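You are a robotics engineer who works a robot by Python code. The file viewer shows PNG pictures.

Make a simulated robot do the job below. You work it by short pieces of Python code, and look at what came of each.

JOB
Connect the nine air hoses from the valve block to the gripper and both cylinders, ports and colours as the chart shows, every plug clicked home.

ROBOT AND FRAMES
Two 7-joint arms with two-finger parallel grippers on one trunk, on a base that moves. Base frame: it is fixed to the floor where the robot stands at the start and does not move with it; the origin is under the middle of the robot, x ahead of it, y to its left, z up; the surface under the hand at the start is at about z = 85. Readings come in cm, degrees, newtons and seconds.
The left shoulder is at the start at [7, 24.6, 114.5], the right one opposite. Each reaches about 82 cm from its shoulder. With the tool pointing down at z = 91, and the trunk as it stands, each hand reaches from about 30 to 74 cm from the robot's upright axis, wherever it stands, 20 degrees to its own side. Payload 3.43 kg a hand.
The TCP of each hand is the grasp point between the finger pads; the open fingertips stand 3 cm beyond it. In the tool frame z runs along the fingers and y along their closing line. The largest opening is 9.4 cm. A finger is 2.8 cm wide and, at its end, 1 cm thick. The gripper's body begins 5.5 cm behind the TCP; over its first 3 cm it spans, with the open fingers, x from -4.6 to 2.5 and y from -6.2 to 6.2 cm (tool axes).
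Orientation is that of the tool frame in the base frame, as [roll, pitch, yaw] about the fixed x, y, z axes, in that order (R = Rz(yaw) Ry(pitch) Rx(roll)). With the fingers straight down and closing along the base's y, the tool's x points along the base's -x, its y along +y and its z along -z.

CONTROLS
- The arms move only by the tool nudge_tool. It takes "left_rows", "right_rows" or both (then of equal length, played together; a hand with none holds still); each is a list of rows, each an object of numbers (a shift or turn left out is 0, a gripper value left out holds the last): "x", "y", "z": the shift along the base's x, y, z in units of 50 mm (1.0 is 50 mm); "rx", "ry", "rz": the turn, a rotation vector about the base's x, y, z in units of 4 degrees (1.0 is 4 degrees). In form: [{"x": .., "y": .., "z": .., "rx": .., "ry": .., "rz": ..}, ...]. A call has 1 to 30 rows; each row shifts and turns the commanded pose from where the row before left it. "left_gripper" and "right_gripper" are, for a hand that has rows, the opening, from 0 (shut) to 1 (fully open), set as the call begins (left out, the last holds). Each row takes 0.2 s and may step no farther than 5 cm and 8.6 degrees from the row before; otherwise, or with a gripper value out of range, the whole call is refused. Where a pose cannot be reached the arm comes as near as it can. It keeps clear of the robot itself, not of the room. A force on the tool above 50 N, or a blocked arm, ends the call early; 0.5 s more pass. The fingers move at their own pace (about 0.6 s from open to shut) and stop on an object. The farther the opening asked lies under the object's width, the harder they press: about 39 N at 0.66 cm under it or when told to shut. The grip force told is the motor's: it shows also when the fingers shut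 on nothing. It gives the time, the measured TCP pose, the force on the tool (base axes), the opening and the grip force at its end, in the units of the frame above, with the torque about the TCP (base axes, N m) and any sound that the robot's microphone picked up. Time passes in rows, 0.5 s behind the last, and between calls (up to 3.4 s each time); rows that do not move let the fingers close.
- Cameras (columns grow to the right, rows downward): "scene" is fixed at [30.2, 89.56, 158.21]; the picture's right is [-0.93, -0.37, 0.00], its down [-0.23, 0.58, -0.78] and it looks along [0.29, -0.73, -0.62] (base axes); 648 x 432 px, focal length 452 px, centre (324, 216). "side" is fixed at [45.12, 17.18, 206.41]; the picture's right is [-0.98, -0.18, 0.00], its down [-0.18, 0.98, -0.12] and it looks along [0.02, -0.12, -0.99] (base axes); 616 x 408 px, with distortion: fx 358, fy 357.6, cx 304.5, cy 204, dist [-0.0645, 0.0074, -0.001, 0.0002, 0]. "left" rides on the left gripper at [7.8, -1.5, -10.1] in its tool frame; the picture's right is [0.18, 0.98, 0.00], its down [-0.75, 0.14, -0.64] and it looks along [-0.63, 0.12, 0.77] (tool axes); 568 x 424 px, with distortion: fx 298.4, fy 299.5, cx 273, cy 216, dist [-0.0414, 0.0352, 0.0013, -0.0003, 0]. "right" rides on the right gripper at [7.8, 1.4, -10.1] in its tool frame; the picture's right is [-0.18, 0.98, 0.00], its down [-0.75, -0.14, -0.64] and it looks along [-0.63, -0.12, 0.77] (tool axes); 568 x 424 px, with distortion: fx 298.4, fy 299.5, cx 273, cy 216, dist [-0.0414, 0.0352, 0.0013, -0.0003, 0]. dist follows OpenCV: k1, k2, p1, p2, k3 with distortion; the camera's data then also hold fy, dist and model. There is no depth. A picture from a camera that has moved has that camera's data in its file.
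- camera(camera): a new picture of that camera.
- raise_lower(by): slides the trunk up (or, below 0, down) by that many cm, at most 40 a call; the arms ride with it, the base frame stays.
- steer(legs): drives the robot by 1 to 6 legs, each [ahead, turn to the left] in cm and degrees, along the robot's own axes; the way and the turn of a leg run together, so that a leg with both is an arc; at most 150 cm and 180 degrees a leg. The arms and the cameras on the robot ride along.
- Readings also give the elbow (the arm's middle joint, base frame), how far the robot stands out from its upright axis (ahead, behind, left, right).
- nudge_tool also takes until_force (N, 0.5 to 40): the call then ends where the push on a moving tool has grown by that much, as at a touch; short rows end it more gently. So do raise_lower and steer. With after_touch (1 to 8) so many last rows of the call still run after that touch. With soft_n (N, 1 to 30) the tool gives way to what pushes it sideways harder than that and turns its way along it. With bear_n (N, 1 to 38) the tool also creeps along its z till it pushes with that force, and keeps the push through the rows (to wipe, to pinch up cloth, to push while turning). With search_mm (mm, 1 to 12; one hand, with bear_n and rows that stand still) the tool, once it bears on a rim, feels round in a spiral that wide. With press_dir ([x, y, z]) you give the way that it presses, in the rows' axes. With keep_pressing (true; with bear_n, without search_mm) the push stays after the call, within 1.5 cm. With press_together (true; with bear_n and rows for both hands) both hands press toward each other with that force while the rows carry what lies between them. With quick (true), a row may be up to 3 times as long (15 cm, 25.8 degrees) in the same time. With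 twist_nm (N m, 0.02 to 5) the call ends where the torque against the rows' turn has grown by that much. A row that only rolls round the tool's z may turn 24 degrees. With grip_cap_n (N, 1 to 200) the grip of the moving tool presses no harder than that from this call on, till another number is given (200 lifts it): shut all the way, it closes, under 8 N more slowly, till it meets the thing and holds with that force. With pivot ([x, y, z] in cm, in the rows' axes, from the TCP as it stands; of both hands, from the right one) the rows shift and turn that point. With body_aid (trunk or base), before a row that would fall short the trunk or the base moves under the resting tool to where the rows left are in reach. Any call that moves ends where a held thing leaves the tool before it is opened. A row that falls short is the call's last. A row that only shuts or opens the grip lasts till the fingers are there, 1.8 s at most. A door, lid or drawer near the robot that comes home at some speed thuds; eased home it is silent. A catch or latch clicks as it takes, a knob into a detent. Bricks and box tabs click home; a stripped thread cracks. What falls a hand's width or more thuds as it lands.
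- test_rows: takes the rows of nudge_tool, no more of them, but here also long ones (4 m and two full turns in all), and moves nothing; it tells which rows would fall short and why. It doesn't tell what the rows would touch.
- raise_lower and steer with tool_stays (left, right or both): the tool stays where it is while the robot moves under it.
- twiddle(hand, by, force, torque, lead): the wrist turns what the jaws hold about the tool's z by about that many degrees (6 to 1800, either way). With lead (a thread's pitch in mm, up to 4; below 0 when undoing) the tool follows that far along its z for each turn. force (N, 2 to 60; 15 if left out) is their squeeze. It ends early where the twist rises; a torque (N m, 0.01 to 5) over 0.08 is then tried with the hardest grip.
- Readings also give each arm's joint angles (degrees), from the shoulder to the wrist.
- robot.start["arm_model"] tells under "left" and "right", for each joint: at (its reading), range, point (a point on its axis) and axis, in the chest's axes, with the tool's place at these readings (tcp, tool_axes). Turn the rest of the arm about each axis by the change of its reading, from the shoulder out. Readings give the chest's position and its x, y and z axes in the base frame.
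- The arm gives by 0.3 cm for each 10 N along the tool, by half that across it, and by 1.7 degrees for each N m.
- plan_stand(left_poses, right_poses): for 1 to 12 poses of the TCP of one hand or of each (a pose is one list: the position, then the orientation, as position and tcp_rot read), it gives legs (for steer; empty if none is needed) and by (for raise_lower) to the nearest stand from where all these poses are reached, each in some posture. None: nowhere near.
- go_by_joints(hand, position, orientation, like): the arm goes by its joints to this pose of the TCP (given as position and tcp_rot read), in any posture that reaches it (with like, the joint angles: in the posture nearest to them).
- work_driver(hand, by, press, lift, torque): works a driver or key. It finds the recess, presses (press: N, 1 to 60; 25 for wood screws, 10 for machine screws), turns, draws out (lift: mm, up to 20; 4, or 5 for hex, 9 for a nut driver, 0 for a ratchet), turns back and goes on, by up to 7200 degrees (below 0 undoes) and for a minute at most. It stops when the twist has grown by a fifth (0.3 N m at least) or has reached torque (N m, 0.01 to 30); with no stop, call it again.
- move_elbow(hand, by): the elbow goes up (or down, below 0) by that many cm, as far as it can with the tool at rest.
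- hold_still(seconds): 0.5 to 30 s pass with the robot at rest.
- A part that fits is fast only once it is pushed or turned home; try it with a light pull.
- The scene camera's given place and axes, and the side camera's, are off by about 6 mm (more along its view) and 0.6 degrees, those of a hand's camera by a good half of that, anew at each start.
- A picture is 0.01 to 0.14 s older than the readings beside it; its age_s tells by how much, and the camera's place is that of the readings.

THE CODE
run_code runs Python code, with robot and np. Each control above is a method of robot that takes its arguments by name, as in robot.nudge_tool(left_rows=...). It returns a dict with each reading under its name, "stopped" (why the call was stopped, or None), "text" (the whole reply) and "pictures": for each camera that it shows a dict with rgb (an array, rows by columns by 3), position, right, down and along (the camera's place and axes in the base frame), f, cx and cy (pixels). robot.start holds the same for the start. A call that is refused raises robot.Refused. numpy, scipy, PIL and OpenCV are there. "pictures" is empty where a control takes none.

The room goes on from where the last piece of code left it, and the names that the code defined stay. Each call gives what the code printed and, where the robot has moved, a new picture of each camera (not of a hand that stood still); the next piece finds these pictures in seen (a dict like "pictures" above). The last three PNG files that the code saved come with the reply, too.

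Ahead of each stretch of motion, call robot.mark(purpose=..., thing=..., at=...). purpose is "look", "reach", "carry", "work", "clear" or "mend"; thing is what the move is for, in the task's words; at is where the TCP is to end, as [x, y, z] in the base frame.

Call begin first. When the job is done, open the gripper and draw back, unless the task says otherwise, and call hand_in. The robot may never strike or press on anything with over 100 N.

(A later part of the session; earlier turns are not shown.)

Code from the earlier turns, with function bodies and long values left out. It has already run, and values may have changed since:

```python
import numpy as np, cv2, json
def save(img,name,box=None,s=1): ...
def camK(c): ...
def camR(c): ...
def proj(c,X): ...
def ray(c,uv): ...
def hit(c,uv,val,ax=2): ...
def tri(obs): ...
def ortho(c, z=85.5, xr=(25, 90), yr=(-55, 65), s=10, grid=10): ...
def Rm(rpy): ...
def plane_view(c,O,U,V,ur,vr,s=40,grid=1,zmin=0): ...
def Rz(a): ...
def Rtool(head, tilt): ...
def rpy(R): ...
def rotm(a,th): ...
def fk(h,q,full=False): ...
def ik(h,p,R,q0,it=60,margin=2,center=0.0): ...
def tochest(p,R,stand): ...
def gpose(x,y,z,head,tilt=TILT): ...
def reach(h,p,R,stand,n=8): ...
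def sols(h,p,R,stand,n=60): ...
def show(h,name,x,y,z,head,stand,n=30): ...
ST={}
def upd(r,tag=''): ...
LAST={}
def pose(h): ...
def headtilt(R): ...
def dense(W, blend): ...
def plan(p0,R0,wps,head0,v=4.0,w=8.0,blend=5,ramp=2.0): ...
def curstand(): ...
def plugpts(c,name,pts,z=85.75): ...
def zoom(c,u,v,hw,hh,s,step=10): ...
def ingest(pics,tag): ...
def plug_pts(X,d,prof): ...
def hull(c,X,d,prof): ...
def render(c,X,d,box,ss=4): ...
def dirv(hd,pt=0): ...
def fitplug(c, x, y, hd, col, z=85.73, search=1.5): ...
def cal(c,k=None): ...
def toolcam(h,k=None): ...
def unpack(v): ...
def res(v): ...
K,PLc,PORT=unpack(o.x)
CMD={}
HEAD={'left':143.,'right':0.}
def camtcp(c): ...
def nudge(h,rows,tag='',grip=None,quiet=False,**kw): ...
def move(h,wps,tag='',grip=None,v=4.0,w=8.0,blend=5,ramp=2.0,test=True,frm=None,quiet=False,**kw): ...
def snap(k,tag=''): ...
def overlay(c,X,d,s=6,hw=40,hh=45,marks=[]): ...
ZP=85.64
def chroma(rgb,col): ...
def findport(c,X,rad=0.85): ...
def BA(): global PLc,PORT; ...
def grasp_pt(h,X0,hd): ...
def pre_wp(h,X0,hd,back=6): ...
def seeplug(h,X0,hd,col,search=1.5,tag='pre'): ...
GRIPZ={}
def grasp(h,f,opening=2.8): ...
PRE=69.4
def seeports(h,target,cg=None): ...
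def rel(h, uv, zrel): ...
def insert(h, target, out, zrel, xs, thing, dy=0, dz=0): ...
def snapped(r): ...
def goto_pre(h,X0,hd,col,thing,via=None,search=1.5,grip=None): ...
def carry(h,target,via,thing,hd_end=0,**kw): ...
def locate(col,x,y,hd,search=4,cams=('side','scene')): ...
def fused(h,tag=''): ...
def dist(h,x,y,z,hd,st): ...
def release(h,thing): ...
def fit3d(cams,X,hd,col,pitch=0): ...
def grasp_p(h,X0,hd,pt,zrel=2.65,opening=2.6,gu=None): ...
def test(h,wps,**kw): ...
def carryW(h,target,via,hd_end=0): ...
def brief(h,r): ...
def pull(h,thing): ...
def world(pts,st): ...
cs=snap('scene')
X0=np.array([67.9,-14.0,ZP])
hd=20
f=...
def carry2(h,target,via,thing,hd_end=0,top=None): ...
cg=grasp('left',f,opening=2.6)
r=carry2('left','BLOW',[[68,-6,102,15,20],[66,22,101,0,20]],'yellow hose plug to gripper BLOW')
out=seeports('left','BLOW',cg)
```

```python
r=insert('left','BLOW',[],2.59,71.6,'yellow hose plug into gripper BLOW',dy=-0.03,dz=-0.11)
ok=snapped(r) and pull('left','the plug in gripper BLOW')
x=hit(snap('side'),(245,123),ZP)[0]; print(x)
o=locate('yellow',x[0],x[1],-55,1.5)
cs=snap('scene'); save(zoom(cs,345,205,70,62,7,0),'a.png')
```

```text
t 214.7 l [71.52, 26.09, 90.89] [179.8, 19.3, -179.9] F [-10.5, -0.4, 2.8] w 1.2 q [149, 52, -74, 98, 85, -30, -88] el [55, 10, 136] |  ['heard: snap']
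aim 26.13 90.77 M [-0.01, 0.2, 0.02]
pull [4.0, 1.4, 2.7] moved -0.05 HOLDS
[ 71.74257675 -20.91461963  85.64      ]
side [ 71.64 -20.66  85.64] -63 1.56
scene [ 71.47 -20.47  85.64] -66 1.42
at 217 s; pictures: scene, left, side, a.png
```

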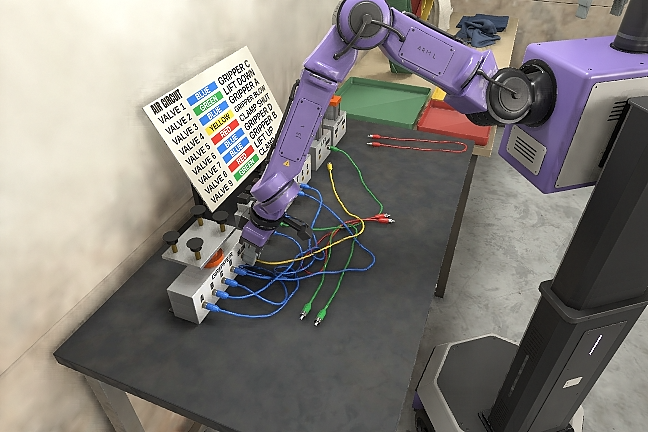

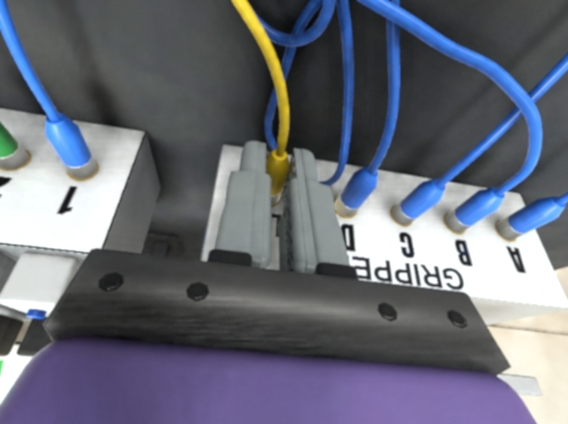

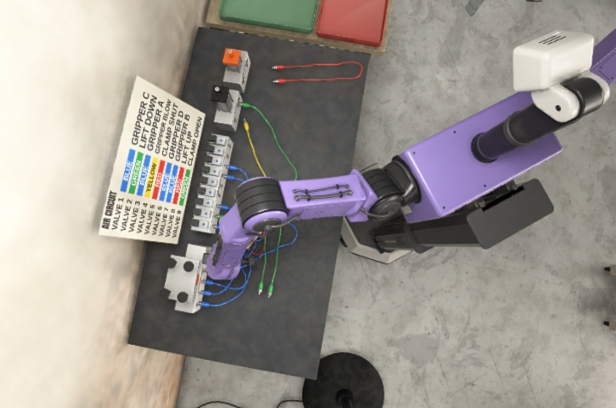

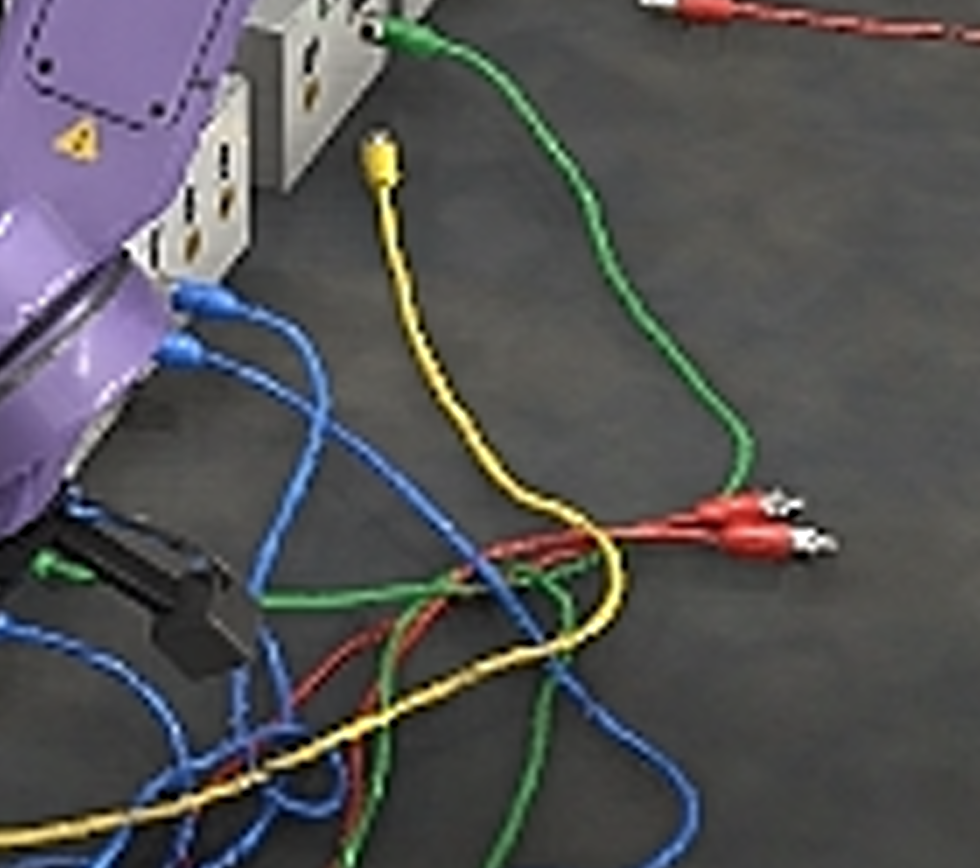

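```python
tc=toolcam('left')
print(np.round(hit(tc,[(90,250),(470,293)],-5.5),2),np.round(hit(tc,[(45,328),(510,368),(55,341),(495,376)],2.5,0),2))
def boxpts(lo,hi,n=9):
    g=np.stack(np.meshgrid(*[np.linspace(a,b,n) for a,b in zip(lo,hi)],indexing='ij'),-1).reshape(-1,3); return g
OBST={'valveblock':([74.5,-13.5,85],[81,18.6,93.3]),'valves':([74.6,-12.6,93],[81,17.8,95.6]),'lift':([74.5,-29.5,85],[81,-17.6,93.3]),'cyl':([74.6,-26.4,93],[80,-20.3,103.5]),'clamp':([74.5,-43.7,85],[81,-31.9,93.3]),'cyl2':([74.5,-40.5,93],[80,-34.3,100]),'DOWNplug':([71,-27.4,87.6],[74.6,-26,89])}
def clear(g,R,hw,op=2.4):
    parts={'body':boxpts([-2.6,-hw,-10.5],[2.6,hw,-5.5],15),'box':boxpts([-4.6,-2.5,-9.5],[-2.5,2.5,-5.5]),'fing':boxpts([-1.5,-op/2-1.6,-5.5],[1.5,op/2+1.6,3],11),'wrist':boxpts([-3.6,-3.6,-14],[3.6,3.6,-10.5])}
    out=[]
    for pn_,pts in parts.items():
        W=pts@R.T+g
        for on,(lo,hi) in OBST.items():
            dd=np.linalg.norm(np.maximum(0,np.maximum(np.array(lo)-W,W-np.array(hi))),axis=1).min()
            if dd<2: out.append((pn_,on,round(float(dd),2)))
    return out
X0=np.array([71.6,-20.6,ZP]); hd=-64
for hw in(4.8,6.2):
    for h2 in(-64,-55):
        print(hw,h2,clear(grasp_pt('left',X0,h2),Rtool(h2,20),hw))
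```

```text
[[ 2.25 -4.82 -5.5 ]
 [ 2.31  4.84 -5.5 ]] [[ 2.5  -4.6  -7.53]
 [ 2.5   4.47 -7.52]
 [ 2.5  -4.33 -7.74]
 [ 2.5   4.   -7.72]]
4.8 -64 [('body', 'valveblock', 0.93), ('body', 'valves', 1.4), ('body', 'lift', 1.01), ('box', 'lift', 1.63), ('box', 'cyl', 0.64), ('fing', 'lift', 0.17)]
4.8 -55 [('body', 'valveblock', 1.65), ('body', 'lift', 1.22), ('box', 'lift', 1.79), ('box', 'cyl', 0.99), ('fing', 'lift', 0.33)]
6.2 -64 [('body', 'valveblock', 0.0), ('body', 'valves', 0.03), ('body', 'lift', 1.06), ('box', 'lift', 1.63), ('box', 'cyl', 0.64), ('fing', 'lift', 0.17)]
6.2 -55 [('body', 'valveblock', 0.25), ('body', 'valves', 0.85), ('body', 'lift', 1.27), ('box', 'lift', 1.79), ('box', 'cyl', 0.99), ('fing', 'lift', 0.33)]
at 217 s; pictures: none, as the robot has not moved
```

```python
p=release('left','yellow hose plug in gripper BLOW')
f=goto_pre('left',X0,-57,'yellow','second plug of the yellow hose',via=[[66,16,101,-5,20],[66,-10,100,-50,20]])
print(clear(grasp_pt('left',f[0],f[1]+7),Rtool(f[1]+7,20),4.8,2.3-1.0))
```

```text
t 221.9 l [69.25, -17.18, 93.81] [-179.4, 19.7, 123.5] F [0.2, -0.8, 1.4] w 2.09 q [133, 12, -28, 110, 85, -27, -96] el [49, -11, 141] |  []
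fit [ 71.59 -20.78  85.64] -66.9 1.09 est [ 69.31 -17.21  93.8 ]
[('body', 'valveblock', 1.37), ('body', 'valves', 1.91), ('body', 'lift', 1.04), ('box', 'lift', 1.71), ('box', 'cyl', 0.7), ('fing', 'lift', 0.72)]
at 222 s; pictures: scene, left, side, a.png
```

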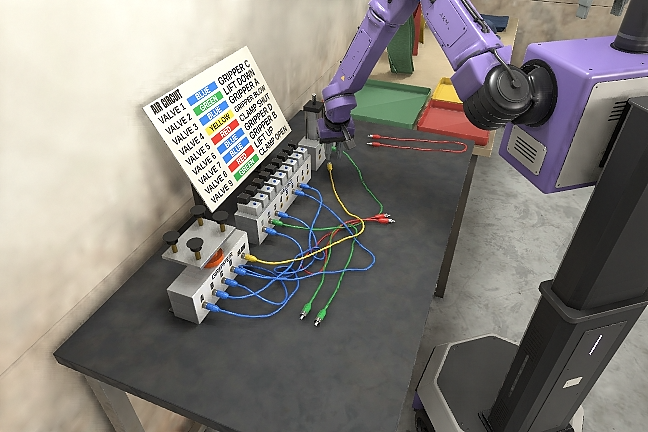

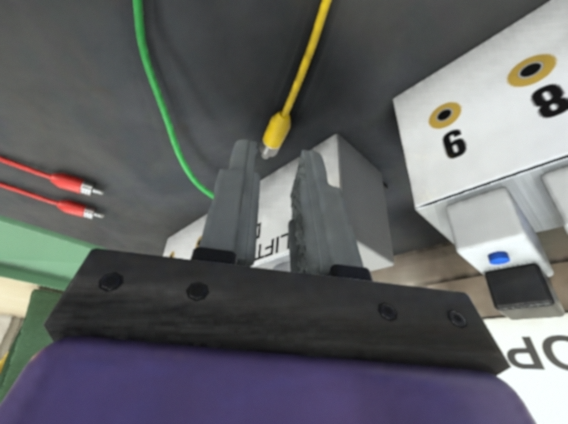

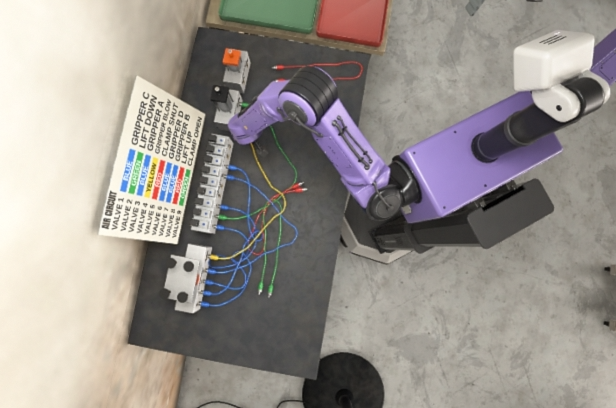

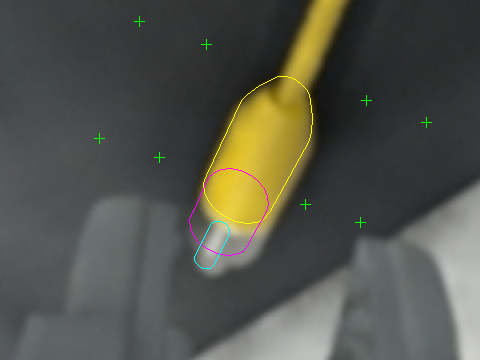

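```python
Cc=f[0]-0.9*dirv(f[1]); f2=(Cc+0.9*dirv(-59),-59.0)
cg=grasp('left',f2,opening=2.2)
y=PORT['V4'][1]; p=CMD['left'][0]; z=PORT['V4'][2]+GRIPZ['left']-85.66+0.03
robot.mark(purpose="carry",thing="yellow hose plug to valve 4",at=[71.7,y,91.0])
r=move('left',[[p[0]-2.5,p[1]+1.5,95.5,-57,20],[64,-5,101,-20,20],[65,y,99,0,20],[67.6,y,z+3.2,0,20],[PRE,y,z,0,20]],'preV4',blend=4,w=8.5,ramp=1.8)
out=seeports('left','V4',cg)
```

```text
t 224.3 l [70.65, -19.25, 88.38] [179.8, 19.7, 120.5] F [-0.2, 0.5, 3.1] w 1.2 q [122, 16, -22, 101, 88, -24, -102] el [52, -12, 136] |  []
force at bottom [0.0, 1.4, 2.8]
grip at [ 70.71 -19.15  88.31]
t 227.6 l [69.2, 6.13, 90.81] [-180.0, 20.4, -179.9] F [-0.5, -0.2, -0.4] w 1.14 q [131, 25, -48, 120, 127, -26, -104] el [53, -5, 139] |  []
est [69.28  6.07 90.84] [('V5', [-0.12, 0.09])]
at 228 s; pictures: scene, left, side, a.png
```

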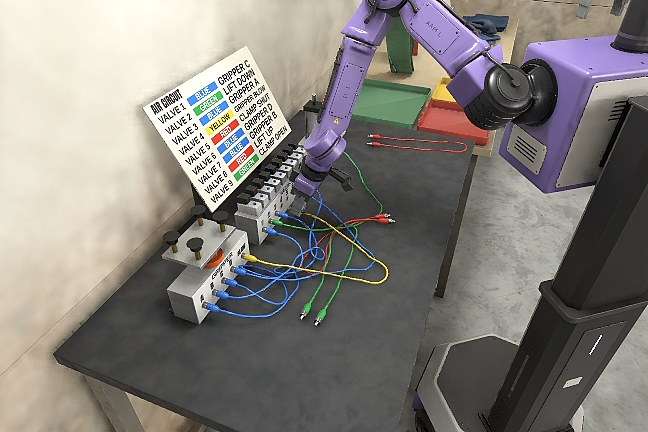

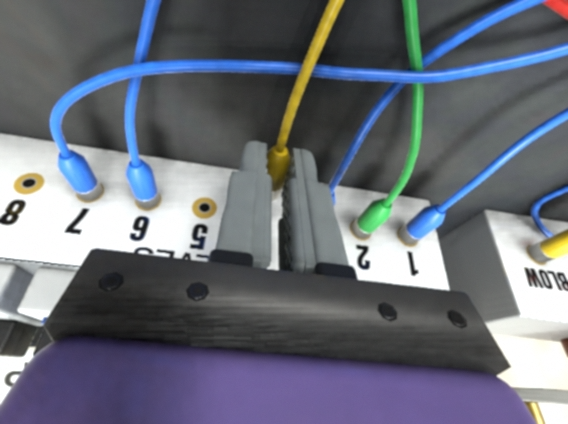

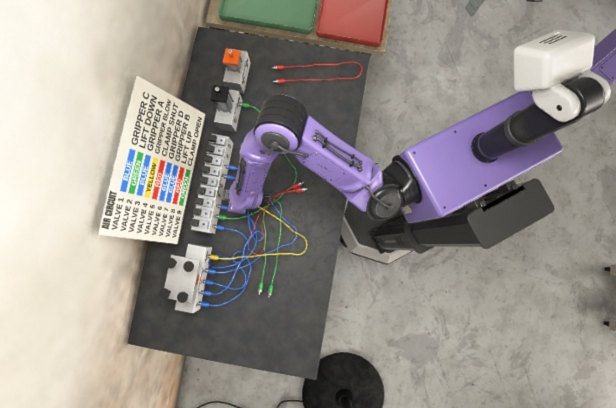

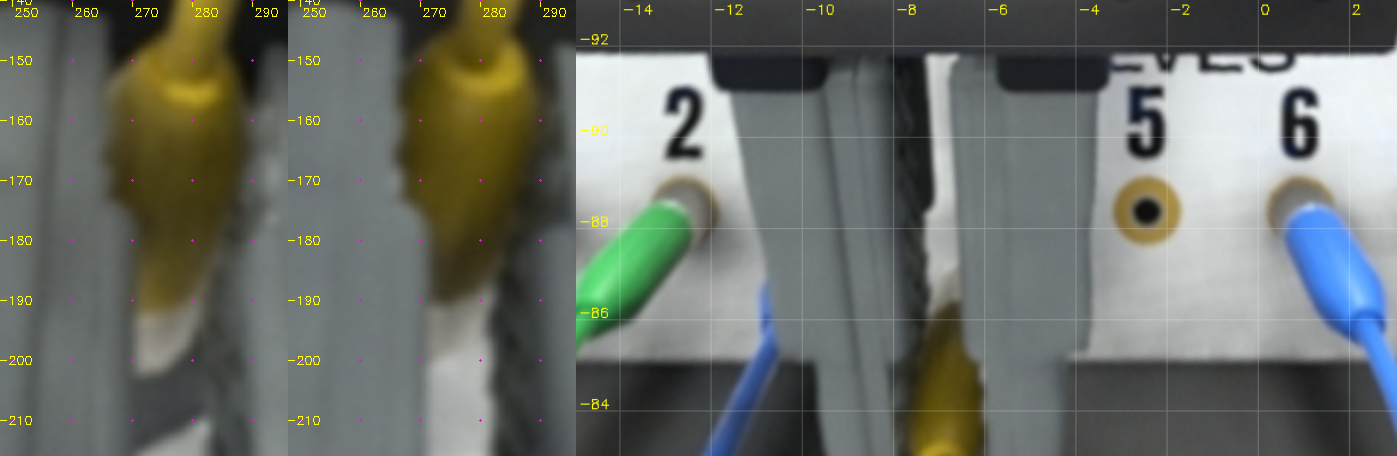

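```python
r=insert('left','V4',out,2.66,71.8,'yellow hose plug into valve 4')
ok=snapped(r) and pull('left','the plug in valve 4')
cs=snap('scene'); cd=snap('side')
save(zoom(cs,345,260,70,72,7,0),'a.png')
save(np.hstack([plane_view(k,[0,0,85.64],[0,-1,0],[-1,0,0],(-4,8),(-56,-44),s=40,grid=1) for k in(cd,cs)]),'b.png')
```

```text
t 230.6 l [71.7, 5.92, 91.09] [179.9, 19.4, -179.9] F [-14.5, 3.1, 1.9] w 1.13 q [134, 29, -47, 114, 112, -18, -96] el [54, -3, 139] |  ['heard: snap']
aim 5.82 91.05 M [0.12, 0.39, 0.04]
pull [4.9, 2.5, 0.2] moved 0.02 HOLDS
at 232 s; pictures: scene, left, side, a.png, b.png
```

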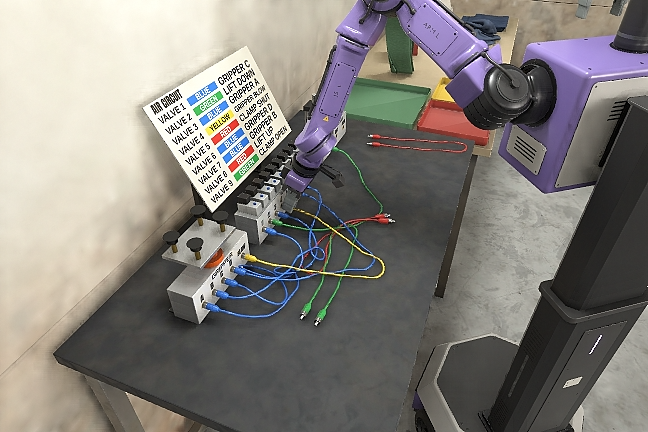

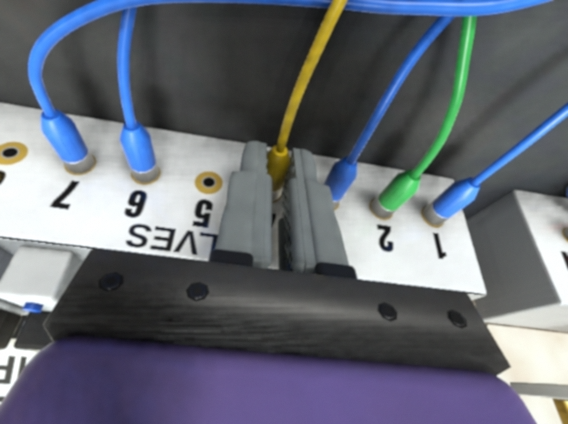

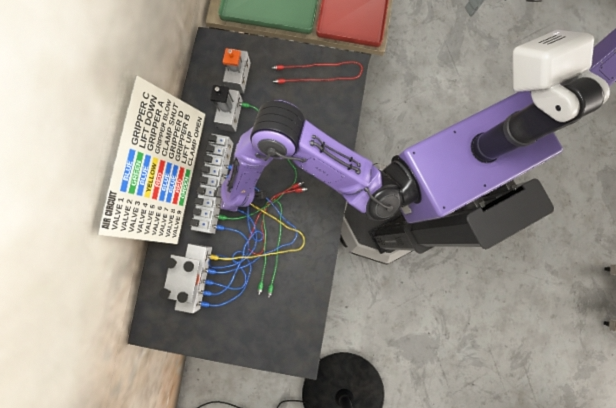

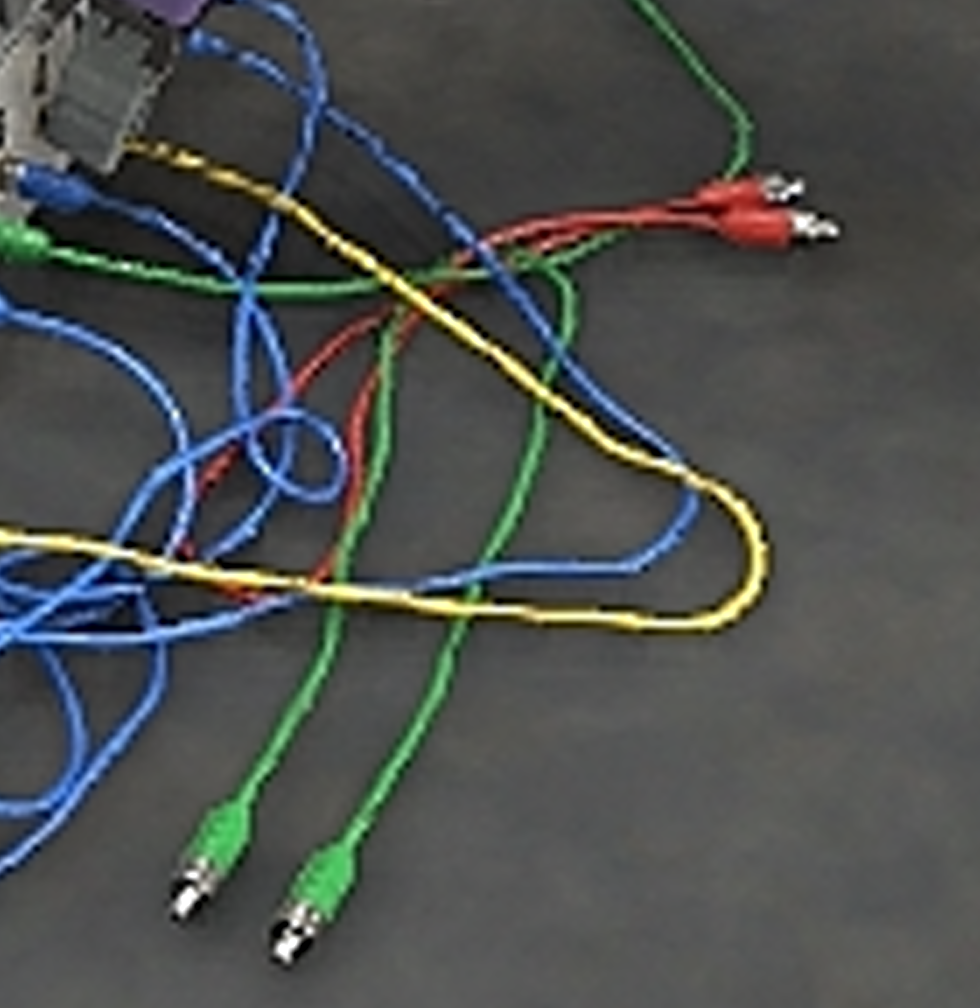

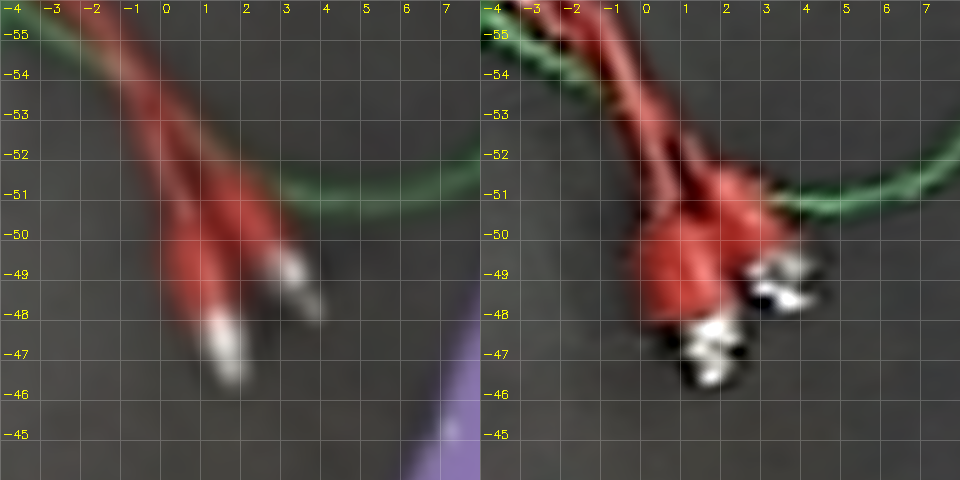

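```python
p=release('left','yellow hose plug in valve 4')
X0=np.array([48.2,-1.2,ZP]); hd=-164
e=pre_wp('left',X0,hd)
W=[[p[0]-1.2,p[1],p[2]+3.8,0,20],[64,4,100,-25,20],e]
print(test('left',W))
back=[[50,-1,96,-160,20],[56,-15,98,-60,20],[66,-20.3,94,0,20],[71.7,-20.3,91,0,20]]
print(test('left',W+back))
st=curstand(); q0=np.array(ST['left_joint angles']); last=-999
for q in sorted([q for q in reach('left',np.array(e[:3]),Rtool(hd,20),st,50) if q[5]<0],key=lambda q:q[2]):
    if q[2]-last<15: continue
    last=q[2]; print(np.round(q).astype(int),np.round(world([fk('left',q,True)[2][3]],st)[0]))
```

```text
every row is in reach
every row is in reach
[112  -9 -54 132 101 -78 161] [ 45. -21. 133.]
[ 133  145   46  132  -52 -140  -55] [ 35.  26. 107.]
[ 93 125  65 132 -58 -94 -77] [ 41.  29. 122.]
at 234 s; pictures: scene, left, side
```

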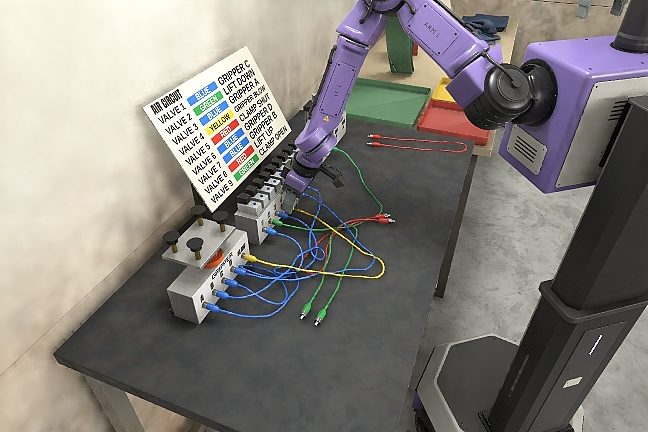

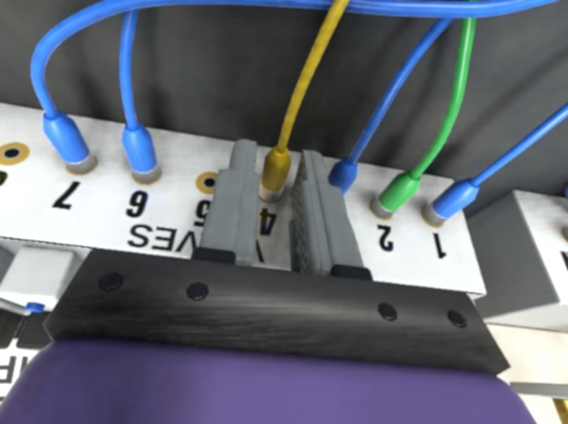

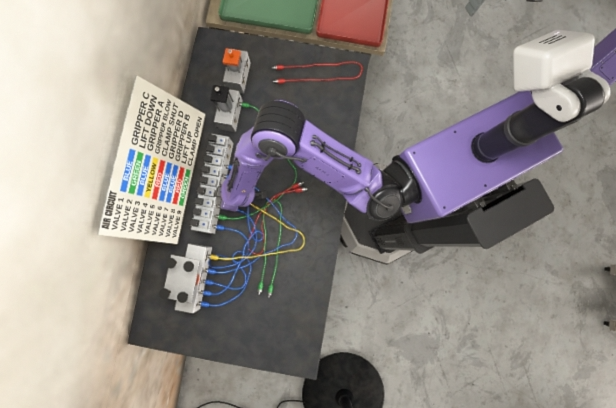

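```python
f=goto_pre('left',X0,hd,'red','plug of the first red hose',via=[[64,4,100,-25,20]],search=0.5)
c=cal(LAST['left']); save(zoom(c,280,115,50,50,7,0),'b.png')
```

```text
t 239.0 l [52.08, -0.23, 94.26] [-179.6, 19.6, 15.9] F [-0.5, 0.3, 0.0] w 2.14 q [150, 25, -44, 132, 30, -35, -172] el [50, 0, 144] |  []
fit [48.3  -1.39 85.64] -161.6 1.09 est [52.12 -0.21 94.13]
at 239 s; pictures: scene, left, side, a.png, b.png
```

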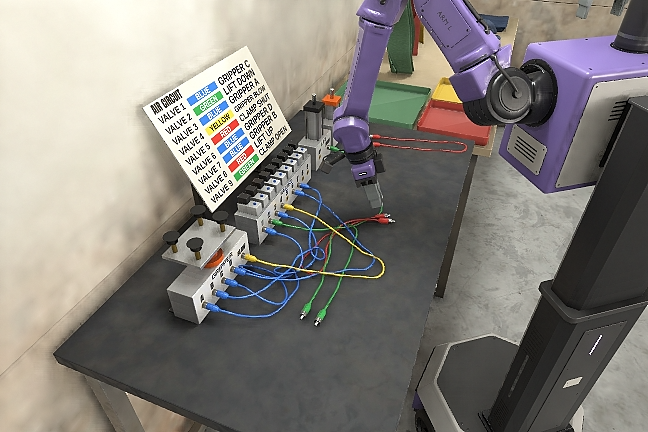

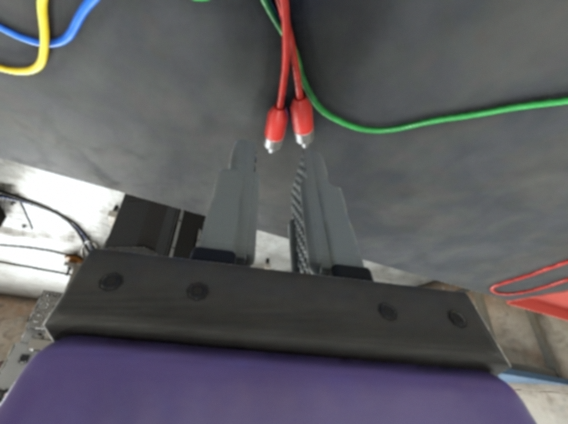

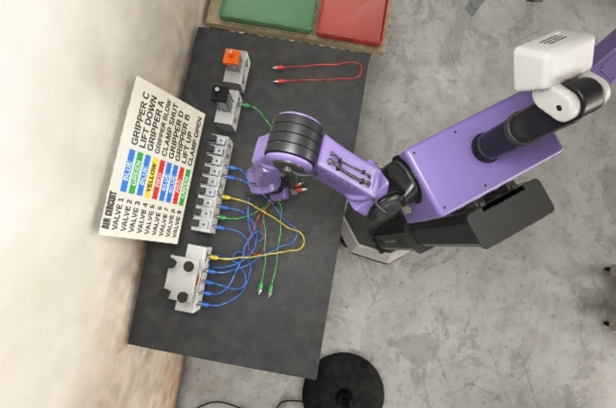

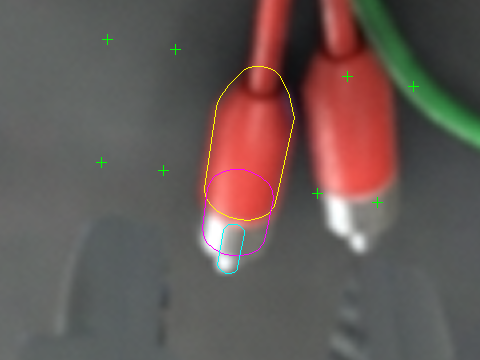

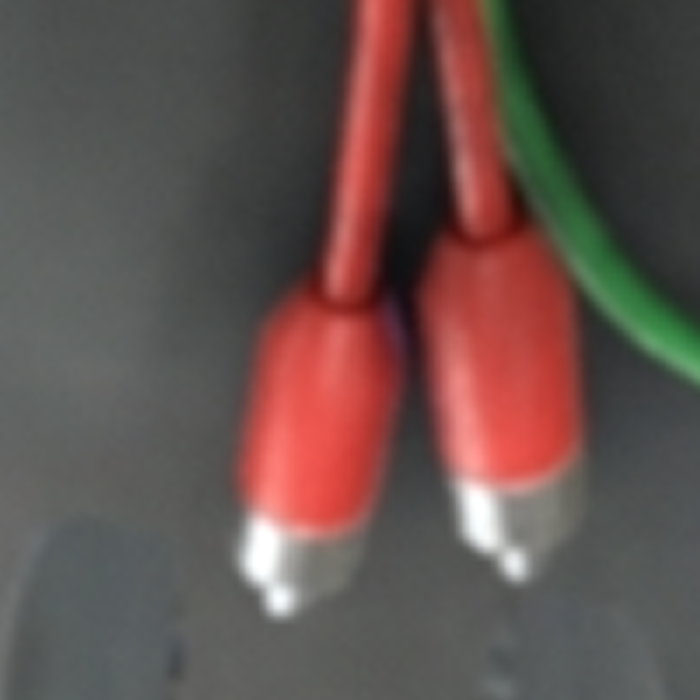

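```python
c=fused('left'); cs=snap('scene')
fq=fitplug(c,49.7,-2.9,-145,'red',z=ZP,search=0.3); fp=fitplug(c,48.3,-1.39,-161.6,'red',z=ZP,search=0.3); print(fp,fq)
d=dirv(fp[1]); n_=dirv(fp[1]+90)
for u in(-1.7,0,1.05,2.0):
    X=fq[0]+u*dirv(fq[1])-fp[0]; print(u,round(X@d,2),round(X@n_,2))
save(plane_view(c,fp[0],-n_,-d,(-5,3),(-4,5),s=60,grid=1),'a.png')
```

```text
(array([48.26124442, -1.43729833, 85.64      ]), np.float64(-162.33597226470764), 1.087522268295288) (array([49.79703428, -2.89069054, 85.64      ]), np.float64(-143.49944567777675), 1.080678939819336)
-1.7 -2.63 1.3
0 -1.02 1.85
1.05 -0.03 2.19
2.0 0.87 2.5
at 239 s; pictures: a.png
```

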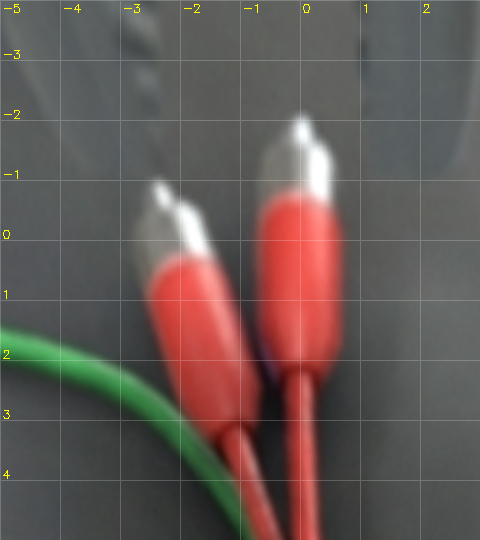

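```python
hd=fp[1]; X0=fp[0]
def uv_(u,v,z): X=X0+u*d+v*n_; return [X[0],X[1],z,hd,20]
robot.mark(purpose="reach",thing="plug of the first red hose, nudging its neighbour aside",at=uv_(-1.85,-0.3,88.33)[:3])
r=move('left',[uv_(1.0,-0.5,90.2),uv_(1.0,-0.5,88.4)],'down',grip=2.6,v=1.6,blend=1,ramp=2)
c1=fused('left')
r=move('left',[uv_(0.1,-0.5,88.38),uv_(0.1,0.6,88.38),uv_(-0.4,-0.45,88.36),uv_(-1.85,-0.4,88.33)],'sweep',v=0.55,blend=0.25,ramp=1)
c2=fused('left')
save(np.hstack([zoom(k,280,160,50,55,5,0) for k in(c1,c2)]),'a.png')
f=fitplug(c2,X0[0],X0[1],hd,'red',z=ZP,search=0.4); print(f, np.round(CMD['left'][0],2), round((f[0]-CMD['left'][0])@d,2),round((f[0]-CMD['left'][0])@n_,2))
```

```text
t 241.2 l [47.2, -1.04, 88.41] [180.0, 20.1, 17.4] F [-1.0, -0.4, -0.2] w 2.62 q [148, 42, -38, 136, 2, -15, -157] el [54, 5, 140] |  []
t 243.4 l [49.87, -0.67, 88.27] [179.9, 20.1, 17.4] F [-1.8, -0.9, 0.7] w 2.62 q [150, 44, -40, 131, -2, -21, -152] el [54, 6, 139] |  []
(array([48.84555708, -1.52412041, 85.64      ]), np.float64(-162.28751329255437), 0.9764336943626404) [49.87 -0.62 88.27] 1.25 0.55
at 243 s; pictures: scene, left, side, a.png
```

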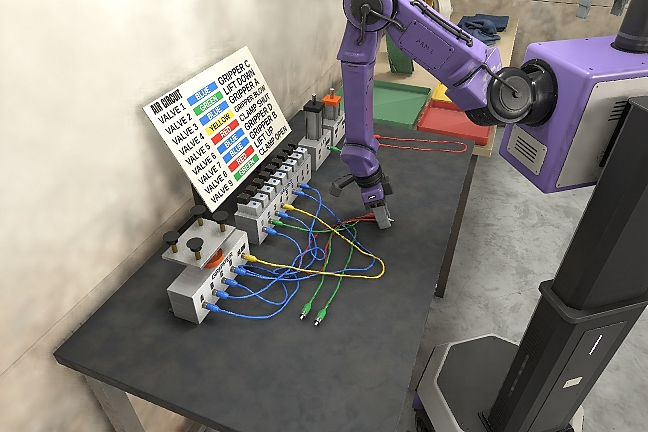

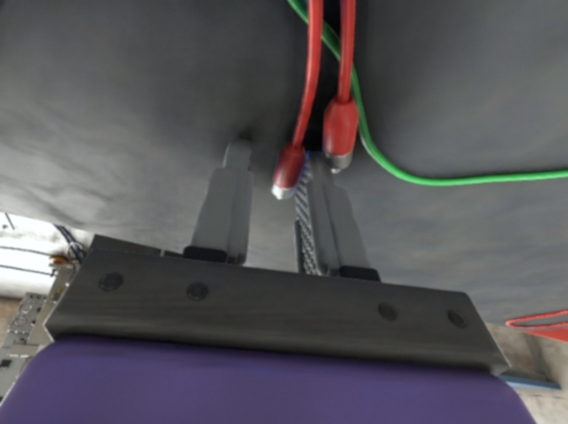

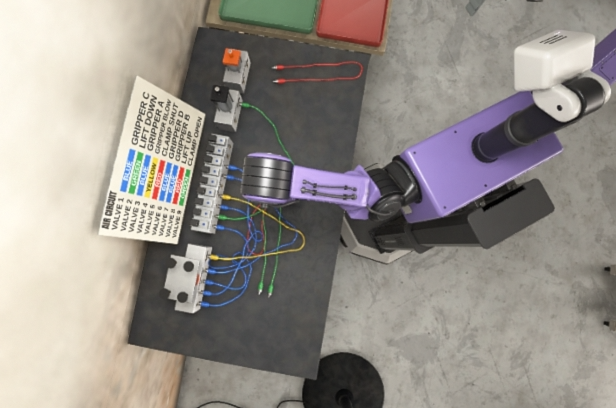

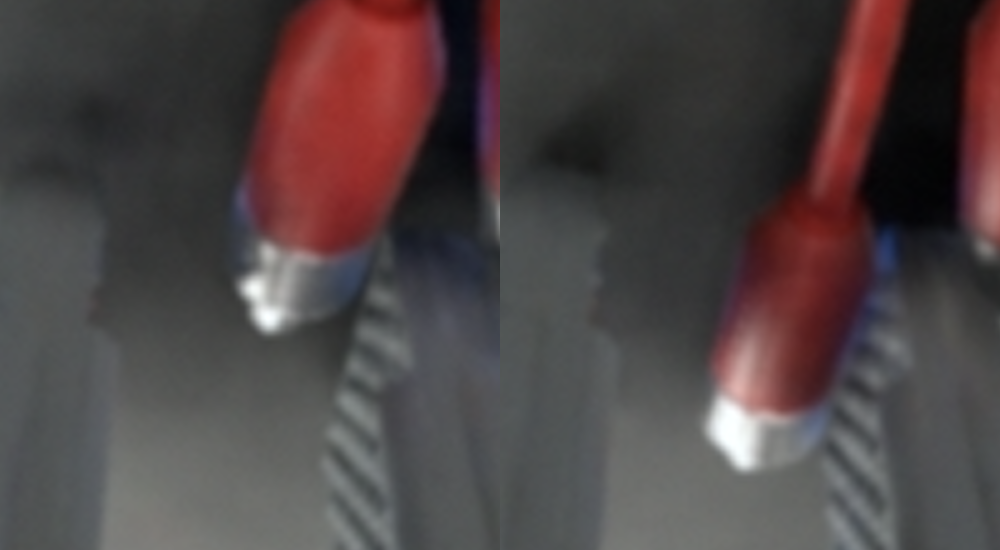

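```python
print(rel('left',(283,188),-1.97))
p=CMD['left'][0]; g=p-0.5*d+0.45*n_; g[2]=88.31
r=move('left',[list(p+0.25*n_+[0,0,0.04])+[hd,20],list(g)+[hd,20]],'centre',v=0.5,blend=0.1,ramp=1,quiet=True)
r=nudge('left',[{},{}],'grip',grip=0); cg=fused('left','grip'); GRIPZ['left']=CMD['left'][0][2]; print(np.round(CMD['left'][0],2))
save(zoom(cg,272,178,24,38,6),'a.png')
assert 1.05<ST['left_gripper_width']<1.45
r=carry2('left','V8',[[54,-6,98,-100,20],[62,-8.5,97,-15,20]],'red hose plug to valve 8')
out=seeports('left','V8',cg)
```

```text
[1.32 0.52]
t 245.3 l [50.44, -0.76, 88.2] [179.9, 20.1, 18.1] F [-0.3, -0.4, 0.0] w 1.15 q [150, 44, -39, 130, -1, -22, -151] el [54, 6, 139] |  []
[50.46 -0.83 88.19]
t 250.5 l [69.3, -7.56, 91.03] [-179.7, 19.9, 179.5] F [0.8, -0.3, -0.9] w 1.15 q [132, 16, -29, 118, 143, -7, -117] el [51, -9, 140] |  []
est [69.36 -7.55 90.97] [('V5', [-0.09, 0.03]), ('V9', [-0.02, 0.05])]
at 251 s; pictures: scene, left, side, a.png
```

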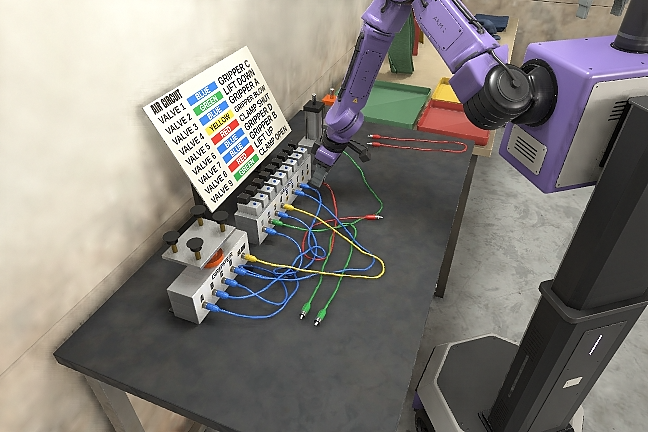

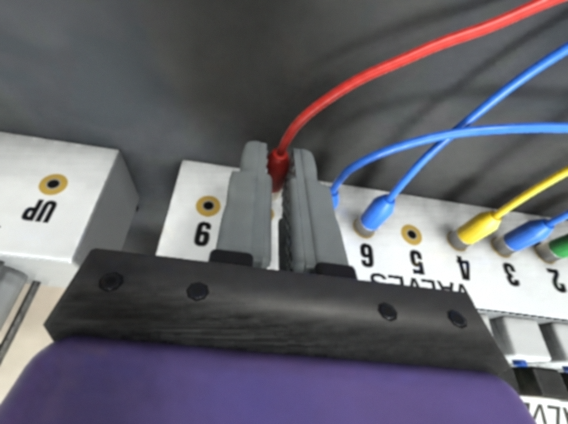

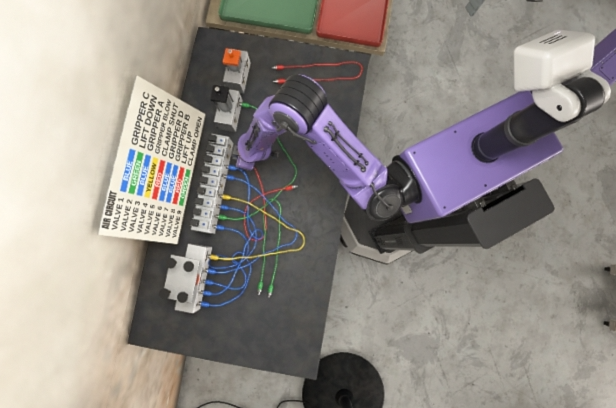

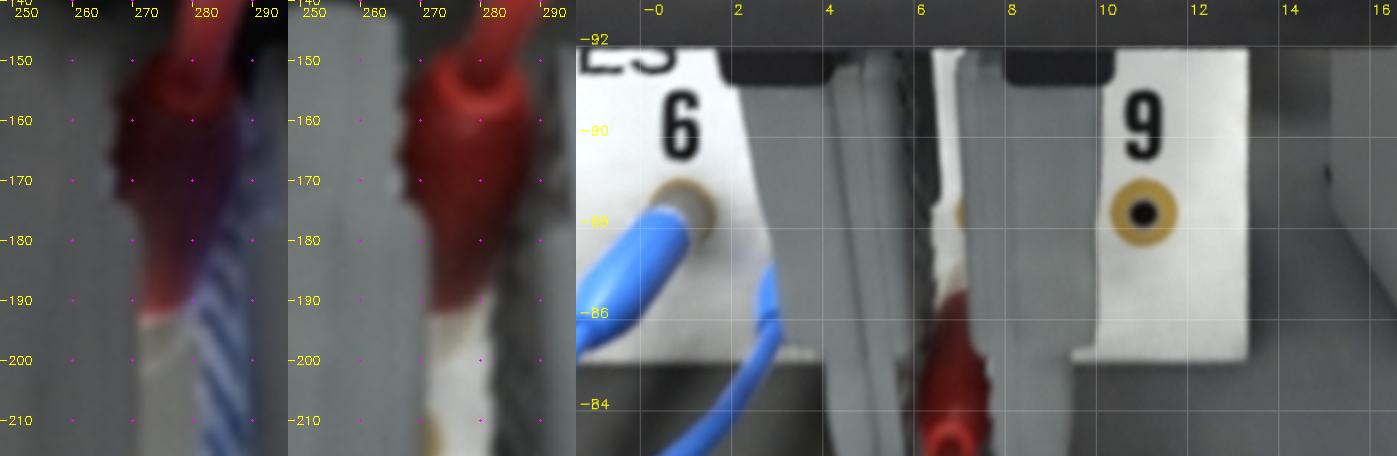

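```python
r=insert('left','V8',out,2.63,71.72,'red hose plug into valve 8')
ok=snapped(r) and pull('left','the plug in valve 8')
x=hit(snap('side'),(292,187),ZP)[0]; print(x)
o=locate('red',x[0],x[1],-160,1.5)
cs=snap('scene'); cd=snap('side')
save(np.hstack([plane_view(k,[0,0,85.64],[0,-1,0],[-1,0,0],(-10,10),(-64,-46),s=28,grid=2) for k in(cd,cs)]),'b.png')
```

```text
t 253.4 l [71.72, -7.71, 91.06] [-179.9, 19.1, 179.8] F [-14.3, -1.8, 0.3] w 1.15 q [134, 23, -28, 112, 138, 0, -119] el [52, -6, 140] |  ['heard: snap']
aim -7.64 90.96 M [-0.04, 0.39, -0.01]
pull [5.9, -0.6, 0.5] moved 0.03 HOLDS
[51.53859777 -1.52027579 85.64      ]
side [51.96 -1.54 85.64] -158 1.51
scene [51.81 -1.6  85.64] -159 1.33
at 255 s; pictures: scene, left, side, b.png
```

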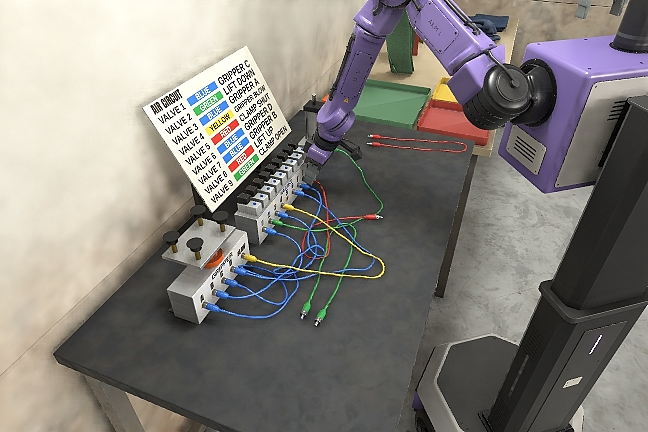

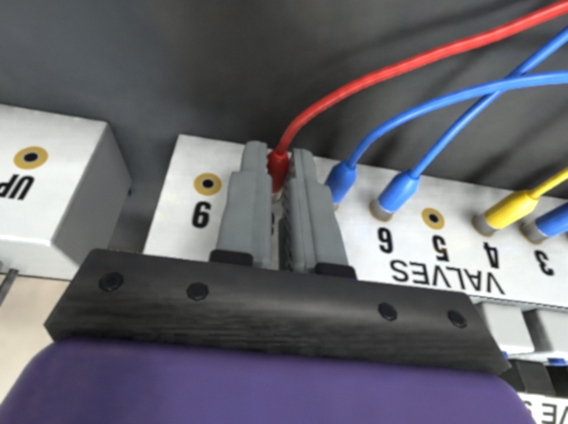

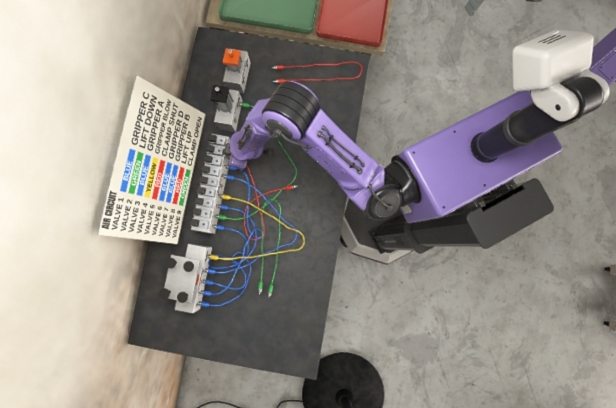

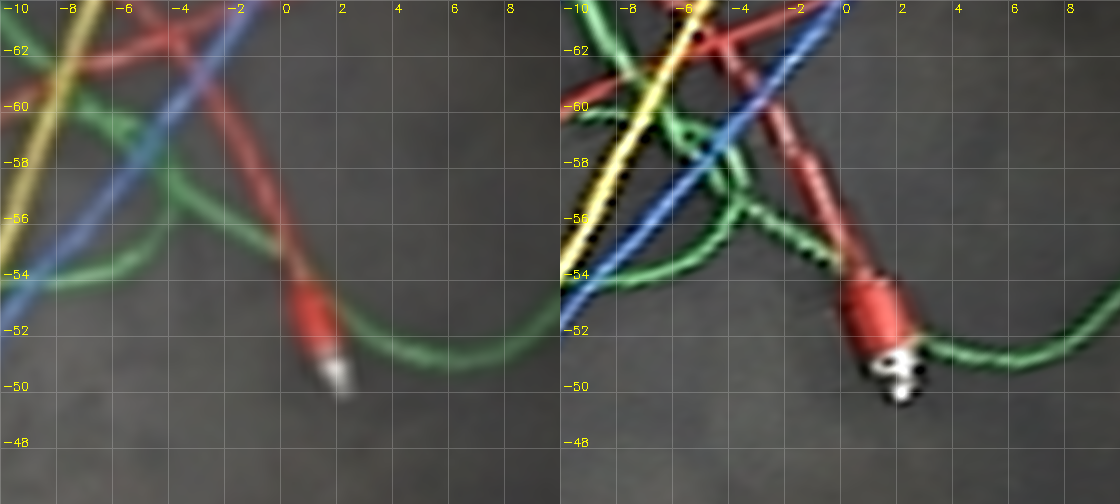

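```python
p=release('left','red hose plug in valve 8')
X0=np.array([51.9,-1.55,ZP]); hd=-158
f=goto_pre('left',X0,hd,'red','second plug of the first red hose',via=[[64,-6,100,-30,20]],search=0.8,grip=2.4)
c=cal(LAST['left']); d=dirv(f[1]); n_=dirv(f[1]+90)
save(plane_view(c,[f[0][0],f[0][1],85.25],-n_,-d,(-6,3),(-4,6),s=50,grid=1),'b.png')
```

```text
t 262.3 l [55.25, 0.01, 93.85] [-179.9, 19.8, 22.1] F [-0.7, -0.6, 0.4] w 2.41 q [149, 27, -45, 126, 33, -39, -168] el [51, 0, 143] |  []
fit [51.83 -1.67 85.64] -158.8 1.08 est [ 5.537e+01 -7.000e-02  9.383e+01]
at 262 s; pictures: scene, left, side, a.png, b.png
```

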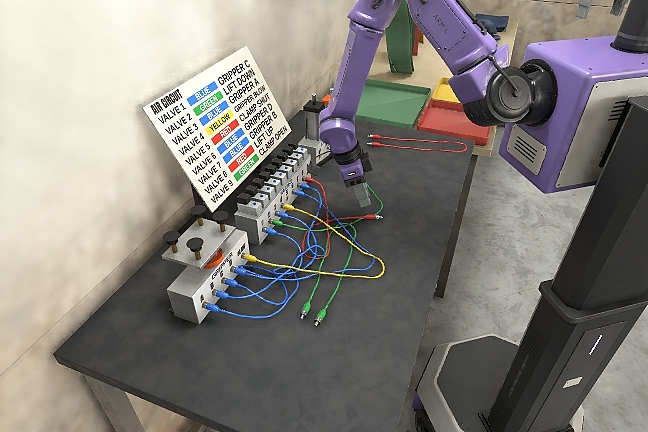

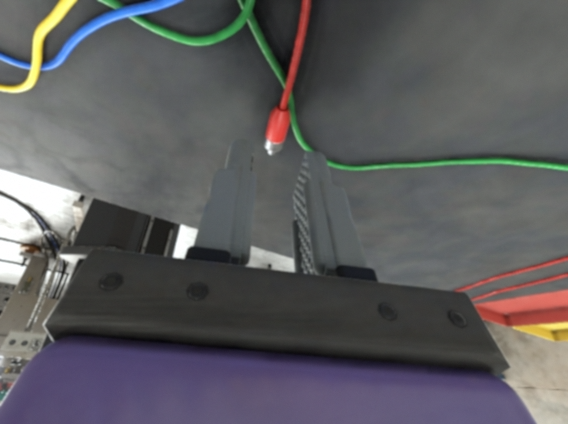

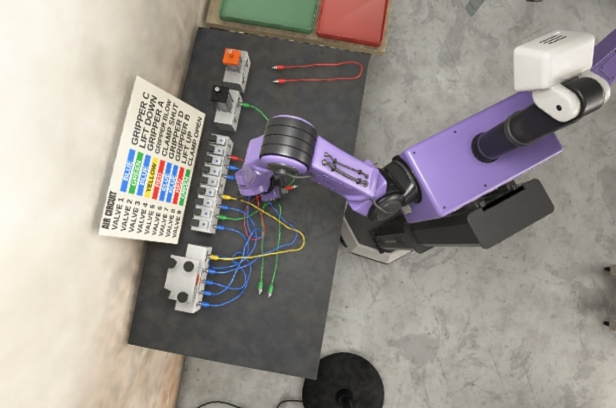

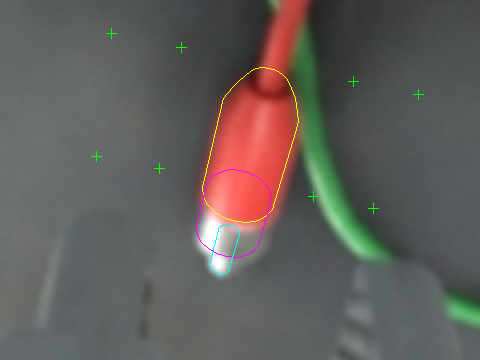

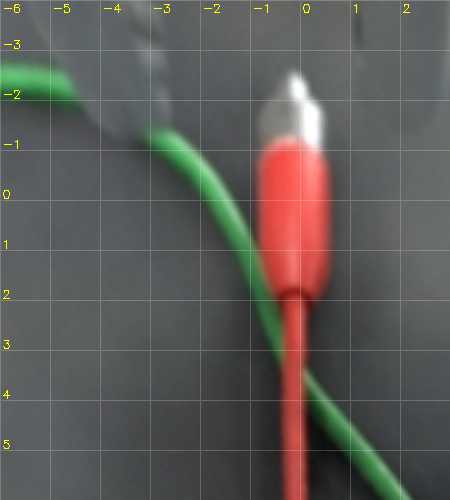

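```python
hd=f[1]; X0=f[0]
robot.mark(purpose="reach",thing="second red plug, nudging the green hose aside",at=uv_(-2.0,-0.1,88.31)[:3])
r=move('left',[uv_(1.2,-0.9,90.2),uv_(1.2,-0.9,88.36)],'down',grip=3.4,v=1.6,blend=1,ramp=2)
c1=fused('left')
r=move('left',[uv_(0.7,-0.85,88.31),uv_(-0.1,0.9,88.31),uv_(-0.6,-0.7,88.31),uv_(-2.0,-0.7,88.31),uv_(-2.0,-0.1,88.31)],'sweep',v=0.6,blend=0.3,ramp=1)
c2=fused('left')
save(np.hstack([zoom(k,285,160,55,55,5,10) for k in(c1,c2)]),'a.png')
f=fitplug(c2,X0[0],X0[1],hd,'red',z=ZP,search=0.6); print(f, np.round(CMD['left'][0],2), round((f[0]-CMD['left'][0])@d,2),round((f[0]-CMD['left'][0])@n_,2))
```

```text
t 264.2 l [50.15, -1.11, 88.4] [179.7, 19.9, 20.9] F [-0.6, 0.4, 0.0] w 3.42 q [147, 41, -39, 131, 12, -20, -160] el [54, 4, 140] |  []
t 266.8 l [53.59, -0.77, 88.46] [-179.7, 19.8, 21.1] F [0.1, 1.1, 0.5] w 3.42 q [148, 43, -39, 124, 6, -27, -153] el [54, 5, 139] |  []
(array([52.43699494, -2.0422017 , 85.64      ]), np.float64(-166.8512322102813), 1.046615719795227) [53.61 -0.8  88.39] 1.54 0.74
at 267 s; pictures: scene, left, side, a.png
```

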